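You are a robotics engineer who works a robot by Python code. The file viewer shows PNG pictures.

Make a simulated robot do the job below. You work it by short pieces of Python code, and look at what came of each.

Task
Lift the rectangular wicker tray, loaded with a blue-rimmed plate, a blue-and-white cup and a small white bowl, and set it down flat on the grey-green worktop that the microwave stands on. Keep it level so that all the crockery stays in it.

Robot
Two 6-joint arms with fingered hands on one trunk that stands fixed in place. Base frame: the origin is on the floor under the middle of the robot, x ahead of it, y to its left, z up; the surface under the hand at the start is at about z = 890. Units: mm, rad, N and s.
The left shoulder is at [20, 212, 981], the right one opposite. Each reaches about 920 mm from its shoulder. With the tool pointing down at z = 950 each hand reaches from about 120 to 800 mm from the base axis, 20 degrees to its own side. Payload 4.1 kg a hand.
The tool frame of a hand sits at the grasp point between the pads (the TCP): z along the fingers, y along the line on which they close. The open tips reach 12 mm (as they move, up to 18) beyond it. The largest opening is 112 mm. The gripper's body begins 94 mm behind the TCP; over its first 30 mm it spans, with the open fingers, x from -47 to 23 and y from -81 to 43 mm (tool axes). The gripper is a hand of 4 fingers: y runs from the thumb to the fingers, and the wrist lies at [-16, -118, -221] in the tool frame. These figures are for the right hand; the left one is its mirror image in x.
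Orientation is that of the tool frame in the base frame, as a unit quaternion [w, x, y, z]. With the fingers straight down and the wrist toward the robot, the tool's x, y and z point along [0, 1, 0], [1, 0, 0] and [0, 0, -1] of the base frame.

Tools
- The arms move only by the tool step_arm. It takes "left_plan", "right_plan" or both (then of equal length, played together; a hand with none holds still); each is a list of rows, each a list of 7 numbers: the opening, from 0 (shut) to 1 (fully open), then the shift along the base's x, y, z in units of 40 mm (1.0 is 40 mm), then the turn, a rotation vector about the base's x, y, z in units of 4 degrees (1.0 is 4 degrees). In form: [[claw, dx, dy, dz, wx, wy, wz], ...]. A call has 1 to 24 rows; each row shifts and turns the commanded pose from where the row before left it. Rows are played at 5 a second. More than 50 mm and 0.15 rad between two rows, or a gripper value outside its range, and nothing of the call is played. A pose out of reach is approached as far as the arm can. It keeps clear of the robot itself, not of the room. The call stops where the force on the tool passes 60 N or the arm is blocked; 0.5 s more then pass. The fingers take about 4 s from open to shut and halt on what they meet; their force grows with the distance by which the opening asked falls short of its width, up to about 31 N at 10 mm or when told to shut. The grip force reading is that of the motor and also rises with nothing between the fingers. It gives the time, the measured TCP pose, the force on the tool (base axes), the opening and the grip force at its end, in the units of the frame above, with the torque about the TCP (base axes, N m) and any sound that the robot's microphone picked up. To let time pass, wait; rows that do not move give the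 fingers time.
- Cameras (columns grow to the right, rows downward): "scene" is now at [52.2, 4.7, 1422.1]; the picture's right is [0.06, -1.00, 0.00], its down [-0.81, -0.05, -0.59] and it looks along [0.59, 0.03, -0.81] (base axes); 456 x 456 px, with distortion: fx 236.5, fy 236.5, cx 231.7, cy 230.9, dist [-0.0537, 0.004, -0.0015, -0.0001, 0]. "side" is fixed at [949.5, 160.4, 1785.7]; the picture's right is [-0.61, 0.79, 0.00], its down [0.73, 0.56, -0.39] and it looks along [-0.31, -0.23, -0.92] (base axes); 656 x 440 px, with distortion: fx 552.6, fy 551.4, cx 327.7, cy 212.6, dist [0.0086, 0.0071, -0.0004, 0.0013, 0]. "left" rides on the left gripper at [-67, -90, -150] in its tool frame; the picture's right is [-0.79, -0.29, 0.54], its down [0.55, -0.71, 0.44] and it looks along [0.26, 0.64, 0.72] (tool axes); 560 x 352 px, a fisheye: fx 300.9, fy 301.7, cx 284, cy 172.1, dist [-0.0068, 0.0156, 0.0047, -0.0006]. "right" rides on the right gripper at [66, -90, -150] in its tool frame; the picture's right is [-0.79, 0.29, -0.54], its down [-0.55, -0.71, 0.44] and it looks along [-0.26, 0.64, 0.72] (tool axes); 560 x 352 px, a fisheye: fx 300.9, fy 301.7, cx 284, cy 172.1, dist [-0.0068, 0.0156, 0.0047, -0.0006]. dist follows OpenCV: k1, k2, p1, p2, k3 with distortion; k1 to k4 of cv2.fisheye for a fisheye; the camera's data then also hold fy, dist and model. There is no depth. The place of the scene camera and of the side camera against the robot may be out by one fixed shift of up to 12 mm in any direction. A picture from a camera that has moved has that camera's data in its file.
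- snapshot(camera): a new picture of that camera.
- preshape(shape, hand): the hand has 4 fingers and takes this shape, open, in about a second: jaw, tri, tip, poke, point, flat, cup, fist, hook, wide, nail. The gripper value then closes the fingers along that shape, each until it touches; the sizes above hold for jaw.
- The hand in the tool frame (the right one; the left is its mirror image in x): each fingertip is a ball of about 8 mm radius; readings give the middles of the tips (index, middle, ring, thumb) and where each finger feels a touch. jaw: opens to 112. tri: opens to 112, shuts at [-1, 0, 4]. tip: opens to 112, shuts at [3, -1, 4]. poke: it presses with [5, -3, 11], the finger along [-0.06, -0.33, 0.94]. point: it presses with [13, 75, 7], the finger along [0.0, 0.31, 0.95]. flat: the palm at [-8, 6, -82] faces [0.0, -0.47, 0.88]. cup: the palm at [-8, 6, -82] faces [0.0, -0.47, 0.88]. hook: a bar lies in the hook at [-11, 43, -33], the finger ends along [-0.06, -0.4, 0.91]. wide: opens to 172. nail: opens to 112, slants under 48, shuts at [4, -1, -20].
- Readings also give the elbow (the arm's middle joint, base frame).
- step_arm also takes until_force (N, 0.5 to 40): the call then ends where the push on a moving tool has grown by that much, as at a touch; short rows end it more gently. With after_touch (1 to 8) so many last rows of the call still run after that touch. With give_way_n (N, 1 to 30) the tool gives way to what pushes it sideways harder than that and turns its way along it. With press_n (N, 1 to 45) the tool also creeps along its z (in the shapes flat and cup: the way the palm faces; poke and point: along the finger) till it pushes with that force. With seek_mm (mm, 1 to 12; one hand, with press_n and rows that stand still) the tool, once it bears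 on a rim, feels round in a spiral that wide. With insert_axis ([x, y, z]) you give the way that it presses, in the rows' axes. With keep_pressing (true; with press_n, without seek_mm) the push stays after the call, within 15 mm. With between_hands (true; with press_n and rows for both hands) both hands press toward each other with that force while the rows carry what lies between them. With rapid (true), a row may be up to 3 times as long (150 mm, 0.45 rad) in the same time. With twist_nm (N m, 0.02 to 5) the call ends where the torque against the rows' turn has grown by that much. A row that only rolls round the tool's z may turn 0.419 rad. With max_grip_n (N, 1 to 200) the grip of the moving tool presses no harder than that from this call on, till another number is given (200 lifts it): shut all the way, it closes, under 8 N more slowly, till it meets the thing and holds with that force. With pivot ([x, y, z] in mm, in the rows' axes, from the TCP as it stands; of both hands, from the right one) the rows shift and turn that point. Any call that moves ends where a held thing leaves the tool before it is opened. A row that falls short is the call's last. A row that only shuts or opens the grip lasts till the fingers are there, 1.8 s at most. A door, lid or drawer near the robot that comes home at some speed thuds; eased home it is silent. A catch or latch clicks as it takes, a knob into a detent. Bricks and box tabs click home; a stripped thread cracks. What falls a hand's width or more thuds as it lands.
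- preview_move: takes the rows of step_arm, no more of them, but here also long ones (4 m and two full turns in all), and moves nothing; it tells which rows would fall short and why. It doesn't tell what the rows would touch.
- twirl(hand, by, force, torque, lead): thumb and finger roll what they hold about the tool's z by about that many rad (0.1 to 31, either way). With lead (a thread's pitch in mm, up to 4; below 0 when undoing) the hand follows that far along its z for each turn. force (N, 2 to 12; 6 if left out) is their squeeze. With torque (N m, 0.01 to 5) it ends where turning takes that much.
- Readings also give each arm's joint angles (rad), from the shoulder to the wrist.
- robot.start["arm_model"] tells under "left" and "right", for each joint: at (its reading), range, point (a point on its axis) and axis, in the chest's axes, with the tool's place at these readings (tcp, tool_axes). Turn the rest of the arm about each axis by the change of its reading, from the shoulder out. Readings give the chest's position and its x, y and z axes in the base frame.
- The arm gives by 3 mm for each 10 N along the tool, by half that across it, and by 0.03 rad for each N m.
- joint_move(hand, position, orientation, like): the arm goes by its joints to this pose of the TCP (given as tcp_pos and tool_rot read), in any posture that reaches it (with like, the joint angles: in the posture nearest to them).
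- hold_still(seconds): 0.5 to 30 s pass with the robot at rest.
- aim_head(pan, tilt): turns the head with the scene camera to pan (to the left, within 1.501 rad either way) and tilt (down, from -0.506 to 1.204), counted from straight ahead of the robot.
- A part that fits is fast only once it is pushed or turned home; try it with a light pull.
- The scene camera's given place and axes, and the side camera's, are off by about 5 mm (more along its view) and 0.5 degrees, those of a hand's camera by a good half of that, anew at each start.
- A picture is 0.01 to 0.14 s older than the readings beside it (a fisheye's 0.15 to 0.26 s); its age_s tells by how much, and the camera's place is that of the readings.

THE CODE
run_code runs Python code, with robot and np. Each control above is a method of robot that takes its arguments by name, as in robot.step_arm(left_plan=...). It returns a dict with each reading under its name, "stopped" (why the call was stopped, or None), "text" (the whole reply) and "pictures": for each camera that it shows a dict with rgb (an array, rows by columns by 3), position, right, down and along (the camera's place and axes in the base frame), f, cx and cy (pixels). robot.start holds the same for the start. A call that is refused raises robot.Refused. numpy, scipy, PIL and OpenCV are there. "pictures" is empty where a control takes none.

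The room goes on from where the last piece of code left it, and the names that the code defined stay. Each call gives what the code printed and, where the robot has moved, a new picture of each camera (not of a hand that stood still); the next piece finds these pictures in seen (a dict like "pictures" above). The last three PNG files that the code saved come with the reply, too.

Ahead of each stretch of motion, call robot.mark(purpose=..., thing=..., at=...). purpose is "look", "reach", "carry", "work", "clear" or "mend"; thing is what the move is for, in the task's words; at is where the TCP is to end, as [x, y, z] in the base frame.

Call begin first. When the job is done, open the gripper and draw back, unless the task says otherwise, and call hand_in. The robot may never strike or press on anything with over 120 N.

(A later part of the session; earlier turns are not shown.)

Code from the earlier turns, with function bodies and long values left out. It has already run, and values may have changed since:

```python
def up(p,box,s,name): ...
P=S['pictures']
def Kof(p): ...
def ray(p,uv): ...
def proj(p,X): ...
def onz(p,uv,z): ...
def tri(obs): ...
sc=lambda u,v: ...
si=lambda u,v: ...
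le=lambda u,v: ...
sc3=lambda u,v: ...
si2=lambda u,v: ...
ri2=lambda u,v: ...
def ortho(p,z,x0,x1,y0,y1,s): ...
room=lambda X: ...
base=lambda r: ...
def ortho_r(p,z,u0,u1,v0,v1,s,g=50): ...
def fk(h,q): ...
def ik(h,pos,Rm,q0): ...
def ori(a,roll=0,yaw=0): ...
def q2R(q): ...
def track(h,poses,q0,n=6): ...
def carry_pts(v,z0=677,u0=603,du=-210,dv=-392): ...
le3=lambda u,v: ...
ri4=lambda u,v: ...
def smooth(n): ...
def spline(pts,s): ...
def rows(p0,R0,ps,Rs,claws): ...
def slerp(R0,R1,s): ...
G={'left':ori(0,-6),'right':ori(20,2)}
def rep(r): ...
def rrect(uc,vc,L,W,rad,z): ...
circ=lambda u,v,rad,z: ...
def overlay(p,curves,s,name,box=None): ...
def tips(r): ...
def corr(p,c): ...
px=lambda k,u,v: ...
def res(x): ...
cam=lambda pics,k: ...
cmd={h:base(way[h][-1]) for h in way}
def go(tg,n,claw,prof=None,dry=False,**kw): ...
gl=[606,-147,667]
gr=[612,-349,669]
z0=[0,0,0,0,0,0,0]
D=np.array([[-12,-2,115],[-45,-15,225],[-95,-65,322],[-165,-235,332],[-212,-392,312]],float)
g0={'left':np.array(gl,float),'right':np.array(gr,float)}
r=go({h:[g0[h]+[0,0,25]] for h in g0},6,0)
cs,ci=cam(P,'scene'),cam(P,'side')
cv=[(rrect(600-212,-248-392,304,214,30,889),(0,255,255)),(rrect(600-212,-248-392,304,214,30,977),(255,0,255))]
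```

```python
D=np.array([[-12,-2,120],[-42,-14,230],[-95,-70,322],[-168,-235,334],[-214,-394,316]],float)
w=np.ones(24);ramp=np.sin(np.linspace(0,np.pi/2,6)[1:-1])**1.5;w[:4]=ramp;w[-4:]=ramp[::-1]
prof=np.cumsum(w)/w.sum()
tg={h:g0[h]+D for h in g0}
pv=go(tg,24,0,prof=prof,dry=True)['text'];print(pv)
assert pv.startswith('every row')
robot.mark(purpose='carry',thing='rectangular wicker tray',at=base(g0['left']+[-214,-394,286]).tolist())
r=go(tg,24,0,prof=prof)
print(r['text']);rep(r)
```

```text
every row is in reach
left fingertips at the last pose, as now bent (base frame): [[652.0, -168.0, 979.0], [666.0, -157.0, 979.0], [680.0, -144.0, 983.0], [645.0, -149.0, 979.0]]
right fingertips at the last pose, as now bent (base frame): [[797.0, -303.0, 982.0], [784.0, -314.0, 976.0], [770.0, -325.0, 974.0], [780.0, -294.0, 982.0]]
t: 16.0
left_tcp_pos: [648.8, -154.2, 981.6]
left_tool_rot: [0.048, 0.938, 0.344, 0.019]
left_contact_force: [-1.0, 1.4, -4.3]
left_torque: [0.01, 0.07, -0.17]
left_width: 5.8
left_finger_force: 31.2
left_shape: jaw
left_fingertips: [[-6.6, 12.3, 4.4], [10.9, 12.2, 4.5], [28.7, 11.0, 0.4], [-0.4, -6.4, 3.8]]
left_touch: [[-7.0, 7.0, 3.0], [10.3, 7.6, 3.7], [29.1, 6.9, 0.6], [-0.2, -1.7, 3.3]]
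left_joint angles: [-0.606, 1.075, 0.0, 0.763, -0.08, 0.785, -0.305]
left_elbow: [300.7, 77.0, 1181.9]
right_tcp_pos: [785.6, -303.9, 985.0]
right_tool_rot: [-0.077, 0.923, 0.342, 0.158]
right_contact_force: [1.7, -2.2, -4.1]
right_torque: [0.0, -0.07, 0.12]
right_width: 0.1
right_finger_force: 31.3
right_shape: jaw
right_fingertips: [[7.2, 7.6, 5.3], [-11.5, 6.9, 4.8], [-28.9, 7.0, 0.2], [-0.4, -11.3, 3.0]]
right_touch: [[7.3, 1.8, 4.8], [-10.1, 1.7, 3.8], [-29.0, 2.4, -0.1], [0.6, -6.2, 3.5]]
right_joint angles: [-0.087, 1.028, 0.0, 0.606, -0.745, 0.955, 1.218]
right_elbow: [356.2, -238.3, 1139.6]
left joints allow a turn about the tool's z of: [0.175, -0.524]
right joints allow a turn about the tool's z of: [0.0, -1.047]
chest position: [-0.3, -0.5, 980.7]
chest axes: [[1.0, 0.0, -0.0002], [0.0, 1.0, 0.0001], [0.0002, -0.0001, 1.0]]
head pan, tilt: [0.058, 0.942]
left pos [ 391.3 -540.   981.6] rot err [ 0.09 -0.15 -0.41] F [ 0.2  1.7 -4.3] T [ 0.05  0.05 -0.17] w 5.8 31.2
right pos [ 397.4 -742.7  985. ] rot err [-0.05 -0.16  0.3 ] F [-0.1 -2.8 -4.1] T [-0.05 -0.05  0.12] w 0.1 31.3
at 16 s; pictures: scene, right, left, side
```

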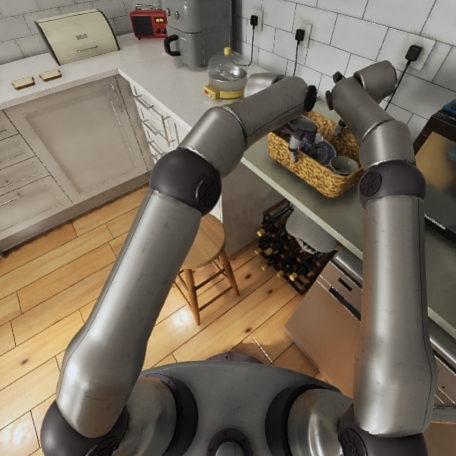

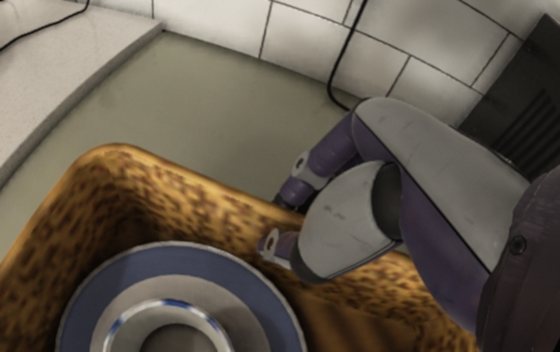

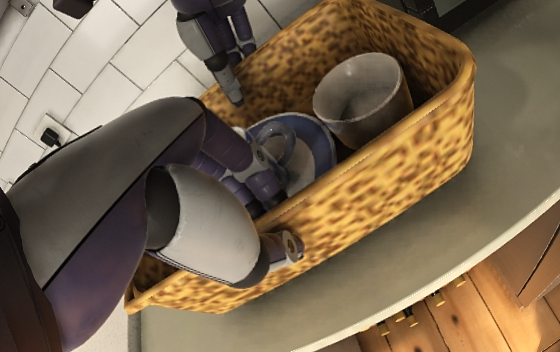

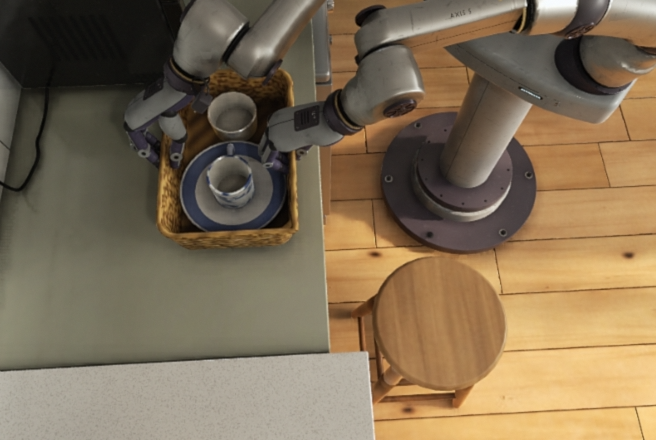

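```python
robot.mark(purpose='carry',thing='rectangular wicker tray',at=base(g0['left']+[-214,-394,286]).tolist())
pl=[[0,0,0,-d/40,0,0,0] for d in [4,5,4,3]+[2]*18]
r=robot.step_arm(left_plan=pl,right_plan=pl,until_force=3.5)
print(r['text']);rep(r)
```

```text
t: 18.9
left_tcp_pos: [649.5, -155.2, 952.8]
left_tool_rot: [0.048, 0.937, 0.346, 0.019]
left_contact_force: [0.5, -0.2, -4.0]
left_torque: [0.02, 0.0, -0.11]
left_width: 5.7
left_finger_force: 31.4
left_shape: jaw
left_fingertips: [[-6.6, 12.3, 4.4], [10.9, 12.2, 4.5], [28.7, 11.0, 0.4], [0.6, -5.6, 1.7]]
left_touch: [[-7.1, 6.6, 3.8], [11.3, 6.8, 4.3], [28.6, 7.2, 0.1], [-0.7, -1.0, 2.5]]
left_joint angles: [-0.593, 1.073, 0.0, 0.862, -0.084, 0.684, -0.305]
left_elbow: [307.3, 80.9, 1183.4]
right_tcp_pos: [787.8, -303.5, 958.6]
right_tool_rot: [-0.076, 0.923, 0.342, 0.158]
right_contact_force: [-0.2, -0.3, -2.9]
right_torque: [0.03, -0.12, 0.16]
right_width: 0.1
right_finger_force: 31.3
right_shape: jaw
right_fingertips: [[7.2, 7.6, 5.3], [-11.5, 6.9, 4.8], [-28.9, 7.0, 0.2], [1.7, -11.2, 2.8]]
right_touch: [[7.0, 2.2, 4.8], [-10.1, 2.1, 3.7], [-29.1, 2.2, 0.2], [-0.6, -6.4, 2.8]]
right_joint angles: [-0.068, 0.995, 0.0, 0.78, -0.815, 0.841, 1.326]
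right_elbow: [348.1, -252.1, 1150.9]
left joints allow a turn about the tool's z of: [0.349, -0.175]
right joints allow a turn about the tool's z of: [0.0, -0.524]
chest position: [-0.4, -0.4, 980.7]
chest axes: [[1.0, 0.0, -0.0001], [0.0, 1.0, 0.0], [0.0001, 0.0, 1.0]]
head pan, tilt: [0.058, 0.942]
stopped in row 12 (right hand): the force on the tool changed by as much as was asked; the commanded pose now lies on the row's line, as far along as the tool got
left pos [ 391.2 -541.2  952.8] rot err [ 0.08 -0.14 -0.16] F [ 0.2 -0.5 -4. ] T [ 0.02 -0.01 -0.11] w 5.7 31.4
right pos [ 399.3 -743.8  958.6] rot err [-0.15 -0.12  0.29] F [-0.3 -0.1 -2.9] T [-0.06 -0.11  0.16] w 0.1 31.3
at 19 s; pictures: scene, right, left, side
```

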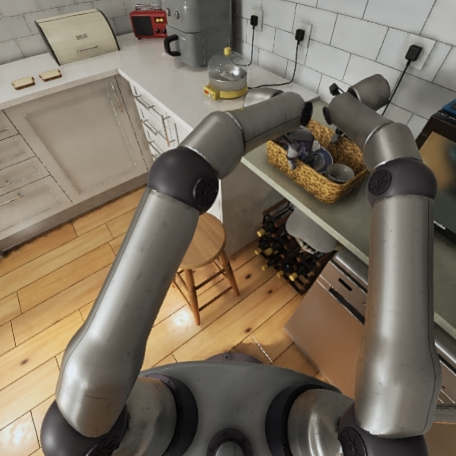

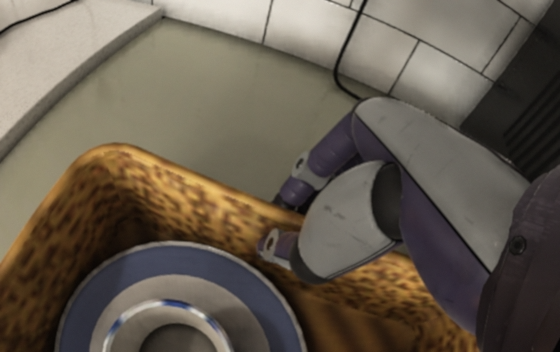

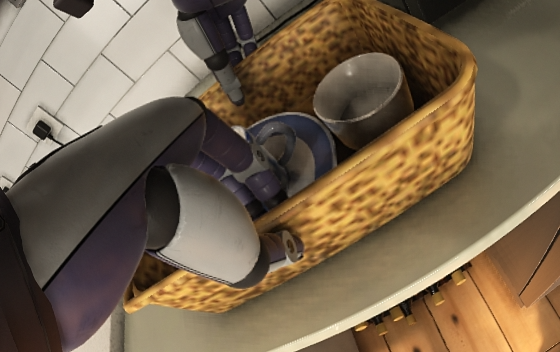

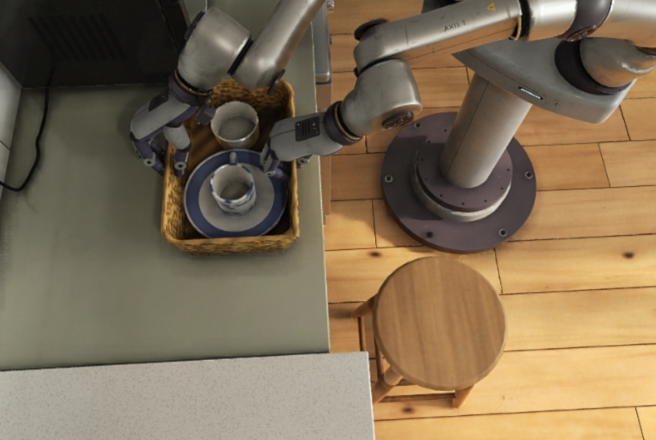

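```python
r=robot.step_arm(left_plan=[[0,0,0,-1/40,0,0,0]]*2+[z0]*2,right_plan=[[0,0,0,-1.1/40,0,0,0]]*2+[z0]*2)
print(r['stopped'],r.get('left_mean force'),r.get('right_mean force'));rep(r)
```

```text
None [0.68, -1.48, -1.72] [-0.84, 1.15, -1.52]
left pos [ 392.4 -539.5  952.2] rot err [-0.02 -0.1  -0.16] F [ 0.1 -0.9 -1. ] T [-0.03 -0.02 -0.15] w 5.8 30.7
right pos [ 399.7 -743.3  958.7] rot err [-0.09 -0.26  0.3 ] F [ 0.4  0.8 -1.4] T [-0.05 -0.1   0.13] w 0.1 31.5
at 20 s; pictures: scene, side
```

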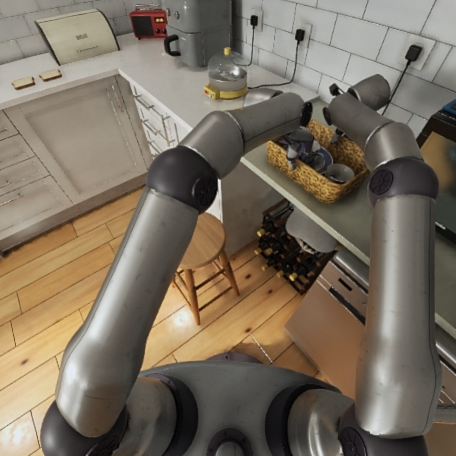

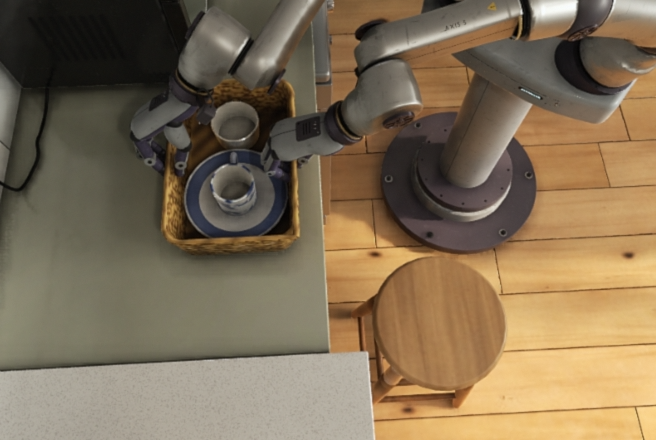

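```python
for h in cmd: cmd[h]=np.array(r[h+'_tcp_pos'])
back={'left':[[388,-535,1005],[382,-490,1055],[375,-370,1085]],'right':[[380,-742,1012],[345,-712,1060],[290,-630,1090]]}
pv=go(back,16,.3,dry=True)['text'];print(pv)
for h in back:
    q=np.array(r[h+'_joint angles'])
    for d in back[h]:
        q,e_=ik(h,base(d),G[h],q);print(h,q,round(e_,1))
robot.mark(purpose='clear',thing='rectangular wicker tray',at=base(back['left'][-1]).tolist())
o=[[.3,0,0,0,0,0,0]]
r=robot.step_arm(left_plan=o,right_plan=o)
print(r['text']);rep(r);print(tips(r))
```

```text
every row is in reach
left fingertips at the last pose, as now bent (base frame): [[528.0, -50.0, 1081.0], [542.0, -39.0, 1081.0], [555.0, -27.0, 1085.0], [522.0, -32.0, 1081.0]]
right fingertips at the last pose, as now bent (base frame): [[640.0, -288.0, 1085.0], [627.0, -299.0, 1079.0], [613.0, -311.0, 1077.0], [624.0, -279.0, 1085.0]]
left [-0.62  1.05  0.    0.74 -0.09  0.83 -0.28] 0.0
left [-0.64  0.86  0.    0.95 -0.1   0.81 -0.26] 0.0
left [-0.62  0.48  0.    1.47 -0.11  0.67 -0.26] 0.0
right [-0.09  0.96  0.    0.66 -0.74  0.97  1.21] 0.0
right [-0.12  0.73  0.    0.99 -0.8   0.93  1.32] 0.0
right [-0.2   0.4   0.    1.52 -0.95  0.85  1.59] 0.0
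t: 21.3
left_tcp_pos: [647.3, -154.0, 950.9]
left_tool_rot: [0.048, 0.936, 0.348, 0.02]
left_contact_force: [-0.3, 0.2, -0.8]
left_mean force: [0.3, -0.37, 0.42]
left_torque: [-0.01, 0.03, 0.01]
left_width: 35.1
left_finger_force: 0.1
left_shape: jaw
left_fingertips: [[-8.0, 24.1, 3.6], [12.1, 25.0, 4.6], [30.8, 25.5, 0.5], [0.5, -24.8, 2.9]]
left_joint angles: [-0.593, 1.068, 0.0, 0.881, -0.091, 0.668, -0.297]
left_elbow: [304.8, 83.8, 1185.0]
right_tcp_pos: [787.8, -303.6, 956.7]
right_tool_rot: [-0.077, 0.924, 0.339, 0.157]
right_contact_force: [-0.6, 0.1, 0.4]
right_mean force: [-0.14, 0.11, 0.09]
right_torque: [0.01, 0.01, -0.02]
right_width: 32.7
right_finger_force: 0.1
right_shape: jaw
right_fingertips: [[8.0, 24.1, 5.2], [-10.7, 24.1, 4.2], [-31.5, 25.3, -0.3], [0.6, -24.6, 3.5]]
right_joint angles: [-0.068, 0.995, 0.0, 0.785, -0.82, 0.841, 1.335]
right_elbow: [347.9, -250.5, 1149.6]
left joints allow a turn about the tool's z of: [0.349, -0.175]
right joints allow a turn about the tool's z of: [0.0, -0.524]
chest position: [-0.5, -0.4, 980.7]
chest axes: [[1.0, 0.0, 0.0], [0.0, 1.0, 0.0], [0.0, 0.0, 1.0]]
head pan, tilt: [0.058, 0.942]
left pos [ 390.3 -538.9  950.9] rot err [ 0.04 -0.23  0.1 ] F [-0.1  0.3 -0.8] T [0.01 0.03 0.01] w 35.1 0.1
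right pos [ 399.3 -743.9  956.7] rot err [ 0.06 -0.05 -0.04] F [-0.4  0.5  0.4] T [ 0.01  0.   -0.02] w 32.7 0.1
[[ 382.36 -563.21  949.79]
 [ 402.47 -564.18  948.97]
 [ 421.15 -564.22  953.17]
 [ 390.8  -514.49  945.44]
 [ 408.56 -767.91  953.69]
 [ 390.65 -767.7   948.23]
 [ 369.57 -768.78  945.28]
 [ 401.06 -719.2   954.5 ]]
at 21 s; pictures: scene, right, left, side
```

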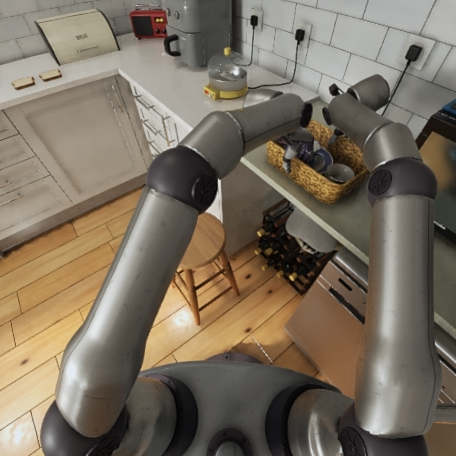

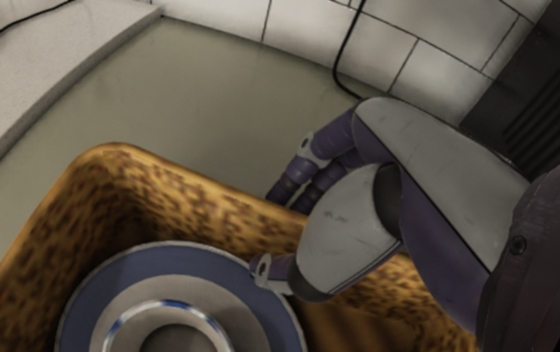

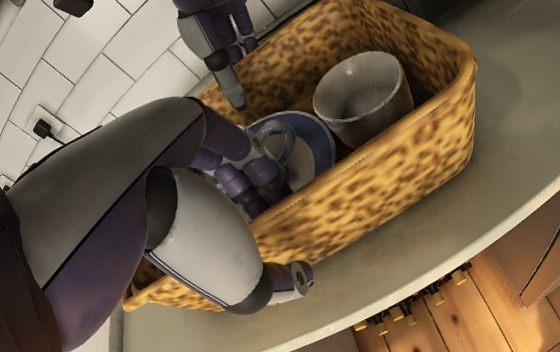

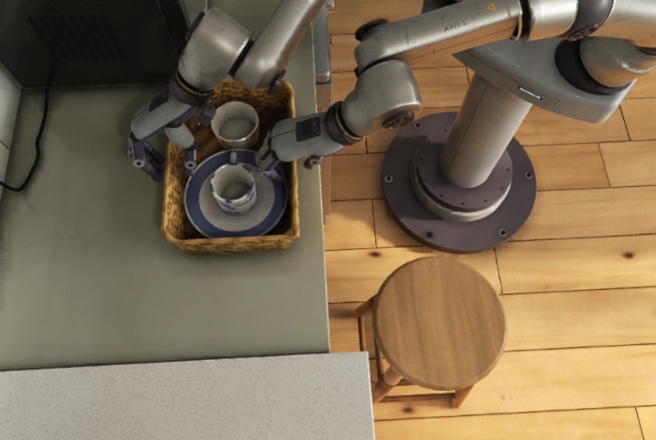

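```python
for h in cmd: cmd[h]=np.array(r[h+'_tcp_pos'])
robot.mark(purpose='clear',thing='rectangular wicker tray',at=base(back['left'][-1]).tolist())
r=go(back,17,np.r_[[.3]*6,np.linspace(.3,1,12)[1:]])
print(r['text']);rep(r)
sn={k:robot.snapshot(camera=k)['pictures'][k] for k in ('side','left','scene')}
cv=[(rrect(600-214,-248-393,296,207,28,691+288),(0,255,255))]
overlay(cam(sn,'side'),cv,4,'a.png',(100,30,400,290));overlay(cam(sn,'left'),cv,2,'b.png')
```

```text
t: 25.1
left_tcp_pos: [528.3, -35.5, 1084.5]
left_tool_rot: [0.048, 0.936, 0.348, 0.02]
left_contact_force: [0.4, -0.1, 0.6]
left_torque: [0.02, 0.0, 0.01]
left_width: 111.6
left_finger_force: 0.0
left_shape: jaw
left_fingertips: [[-12.2, 63.2, 3.8], [11.1, 63.7, 4.8], [33.6, 62.5, 1.6], [-0.1, -63.5, 1.4]]
left_joint angles: [-0.62, 0.482, 0.0, 1.47, -0.112, 0.668, -0.257]
left_elbow: [186.7, 208.3, 1315.8]
right_tcp_pos: [630.4, -289.2, 1089.4]
right_tool_rot: [-0.076, 0.924, 0.339, 0.158]
right_contact_force: [0.2, -0.2, -0.3]
right_torque: [-0.01, 0.0, -0.01]
right_width: 111.1
right_finger_force: 0.1
right_shape: jaw
right_fingertips: [[12.2, 60.8, 4.1], [-10.6, 62.6, 5.0], [-33.5, 63.2, 0.5], [0.3, -64.3, 1.8]]
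right_joint angles: [-0.202, 0.393, 0.0, 1.536, -0.96, 0.846, 1.6]
right_elbow: [193.8, -291.1, 1303.6]
left joints allow a turn about the tool's z of: [1.047, -1.92]
right joints allow a turn about the tool's z of: [0.873, -0.524]
chest position: [-0.5, -0.4, 980.7]
chest axes: [[1.0, 0.0, 0.0], [0.0, 1.0, 0.0], [0.0, 0.0, 1.0]]
head pan, tilt: [0.058, 0.942]
left pos [ 377.4 -371.4 1084.5] rot err [ 0.04 -0.23  0.1 ] F [ 0.2 -0.3  0.6] T [ 0.02 -0.01  0.01] w 111.6 0.0
right pos [ 289.3 -630.3 1089.4] rot err [-0.09 -0.11 -0.07] F [ 0.  -0.3 -0.3] T [-0.01  0.01 -0.01] w 111.1 0.1
at 25 s; pictures: scene, right, left, side, a.png, b.png
```

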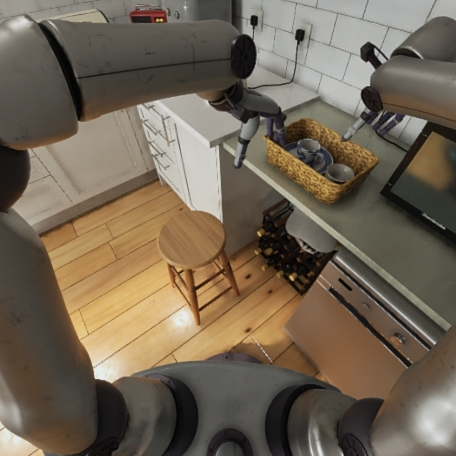

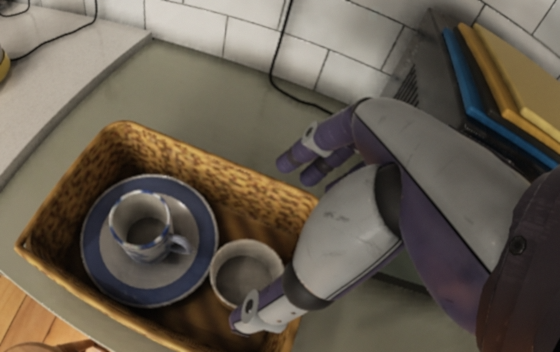

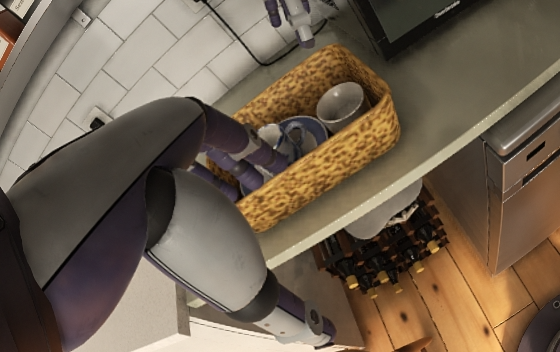

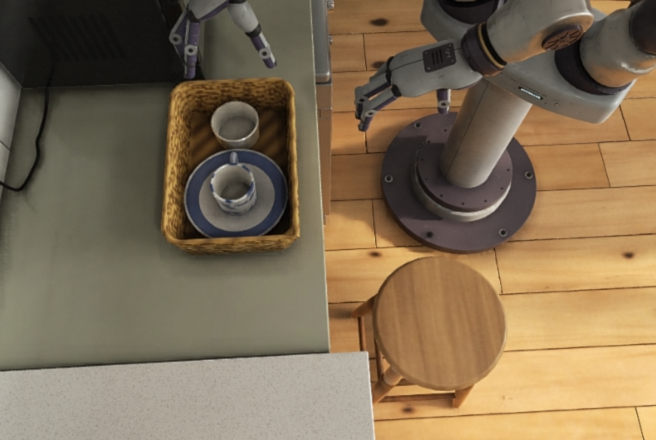

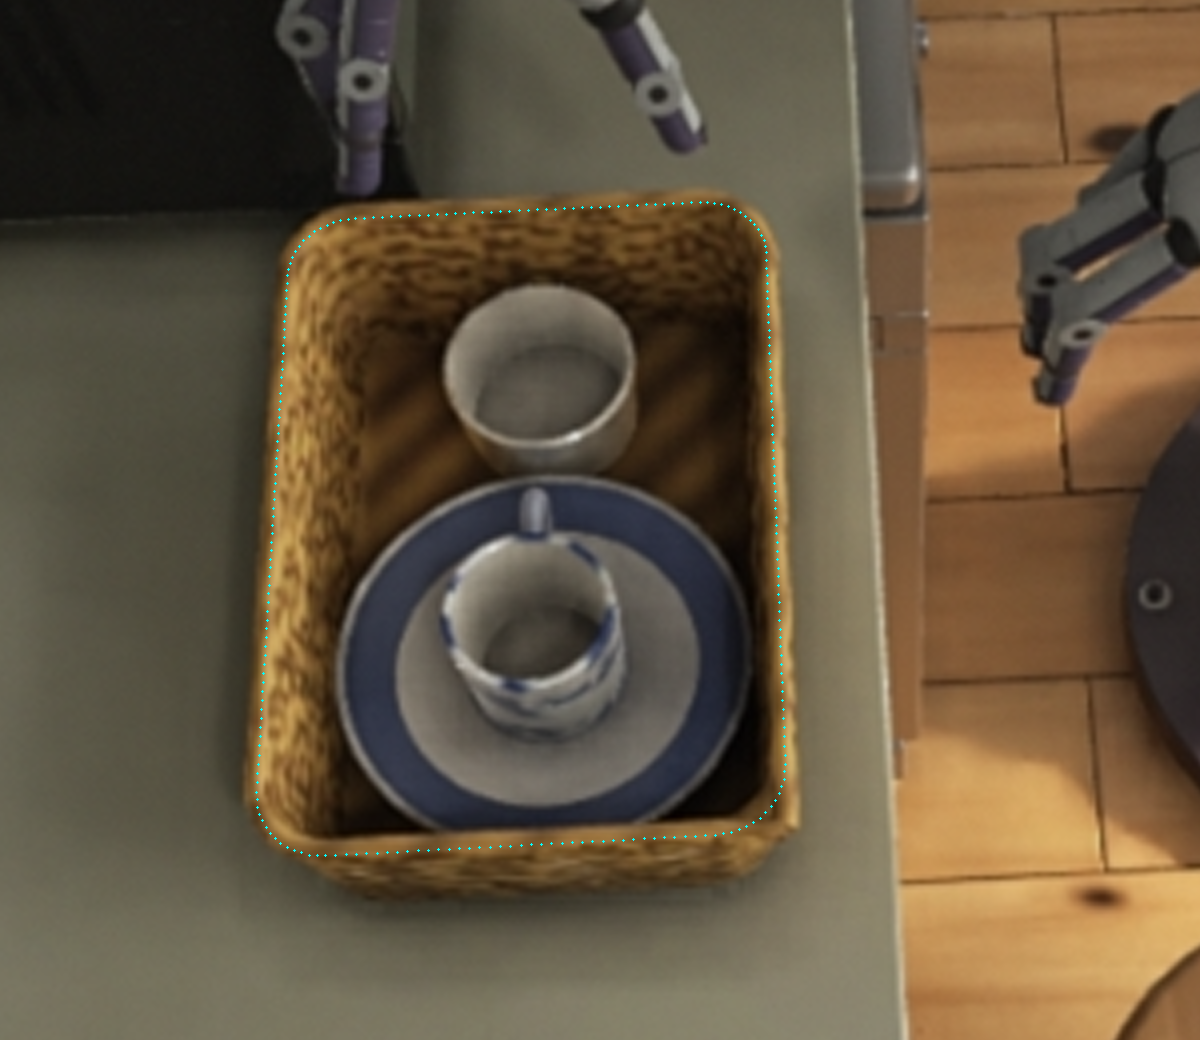

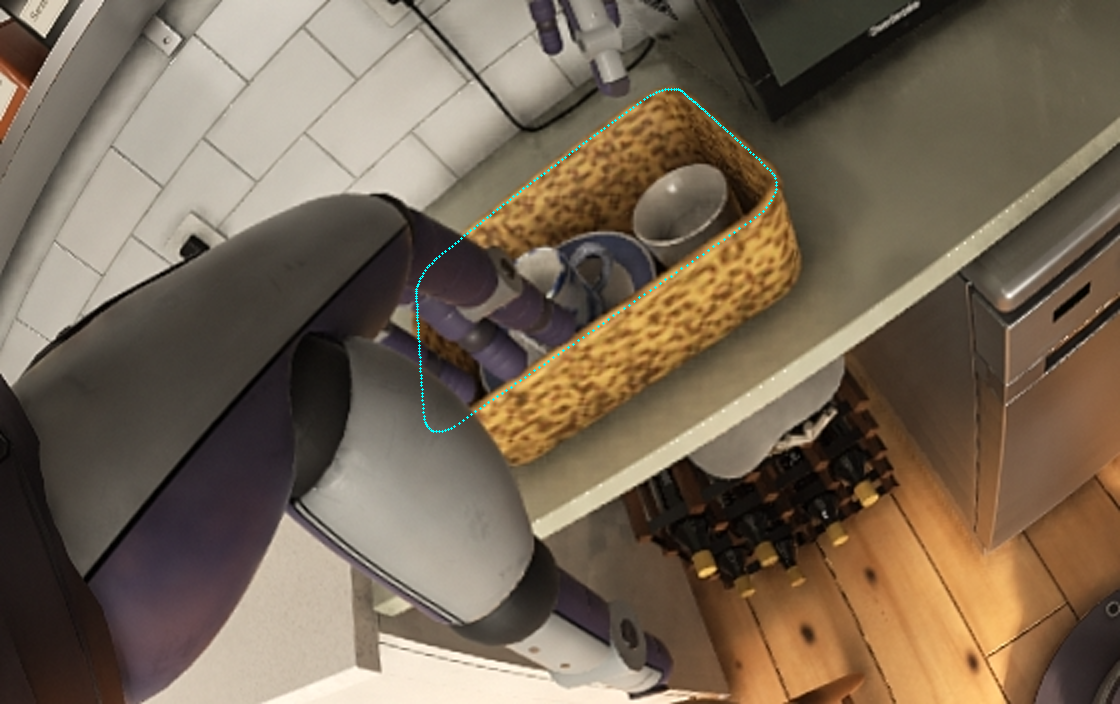

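Request:
hand_in()

```text
Handed in.
```

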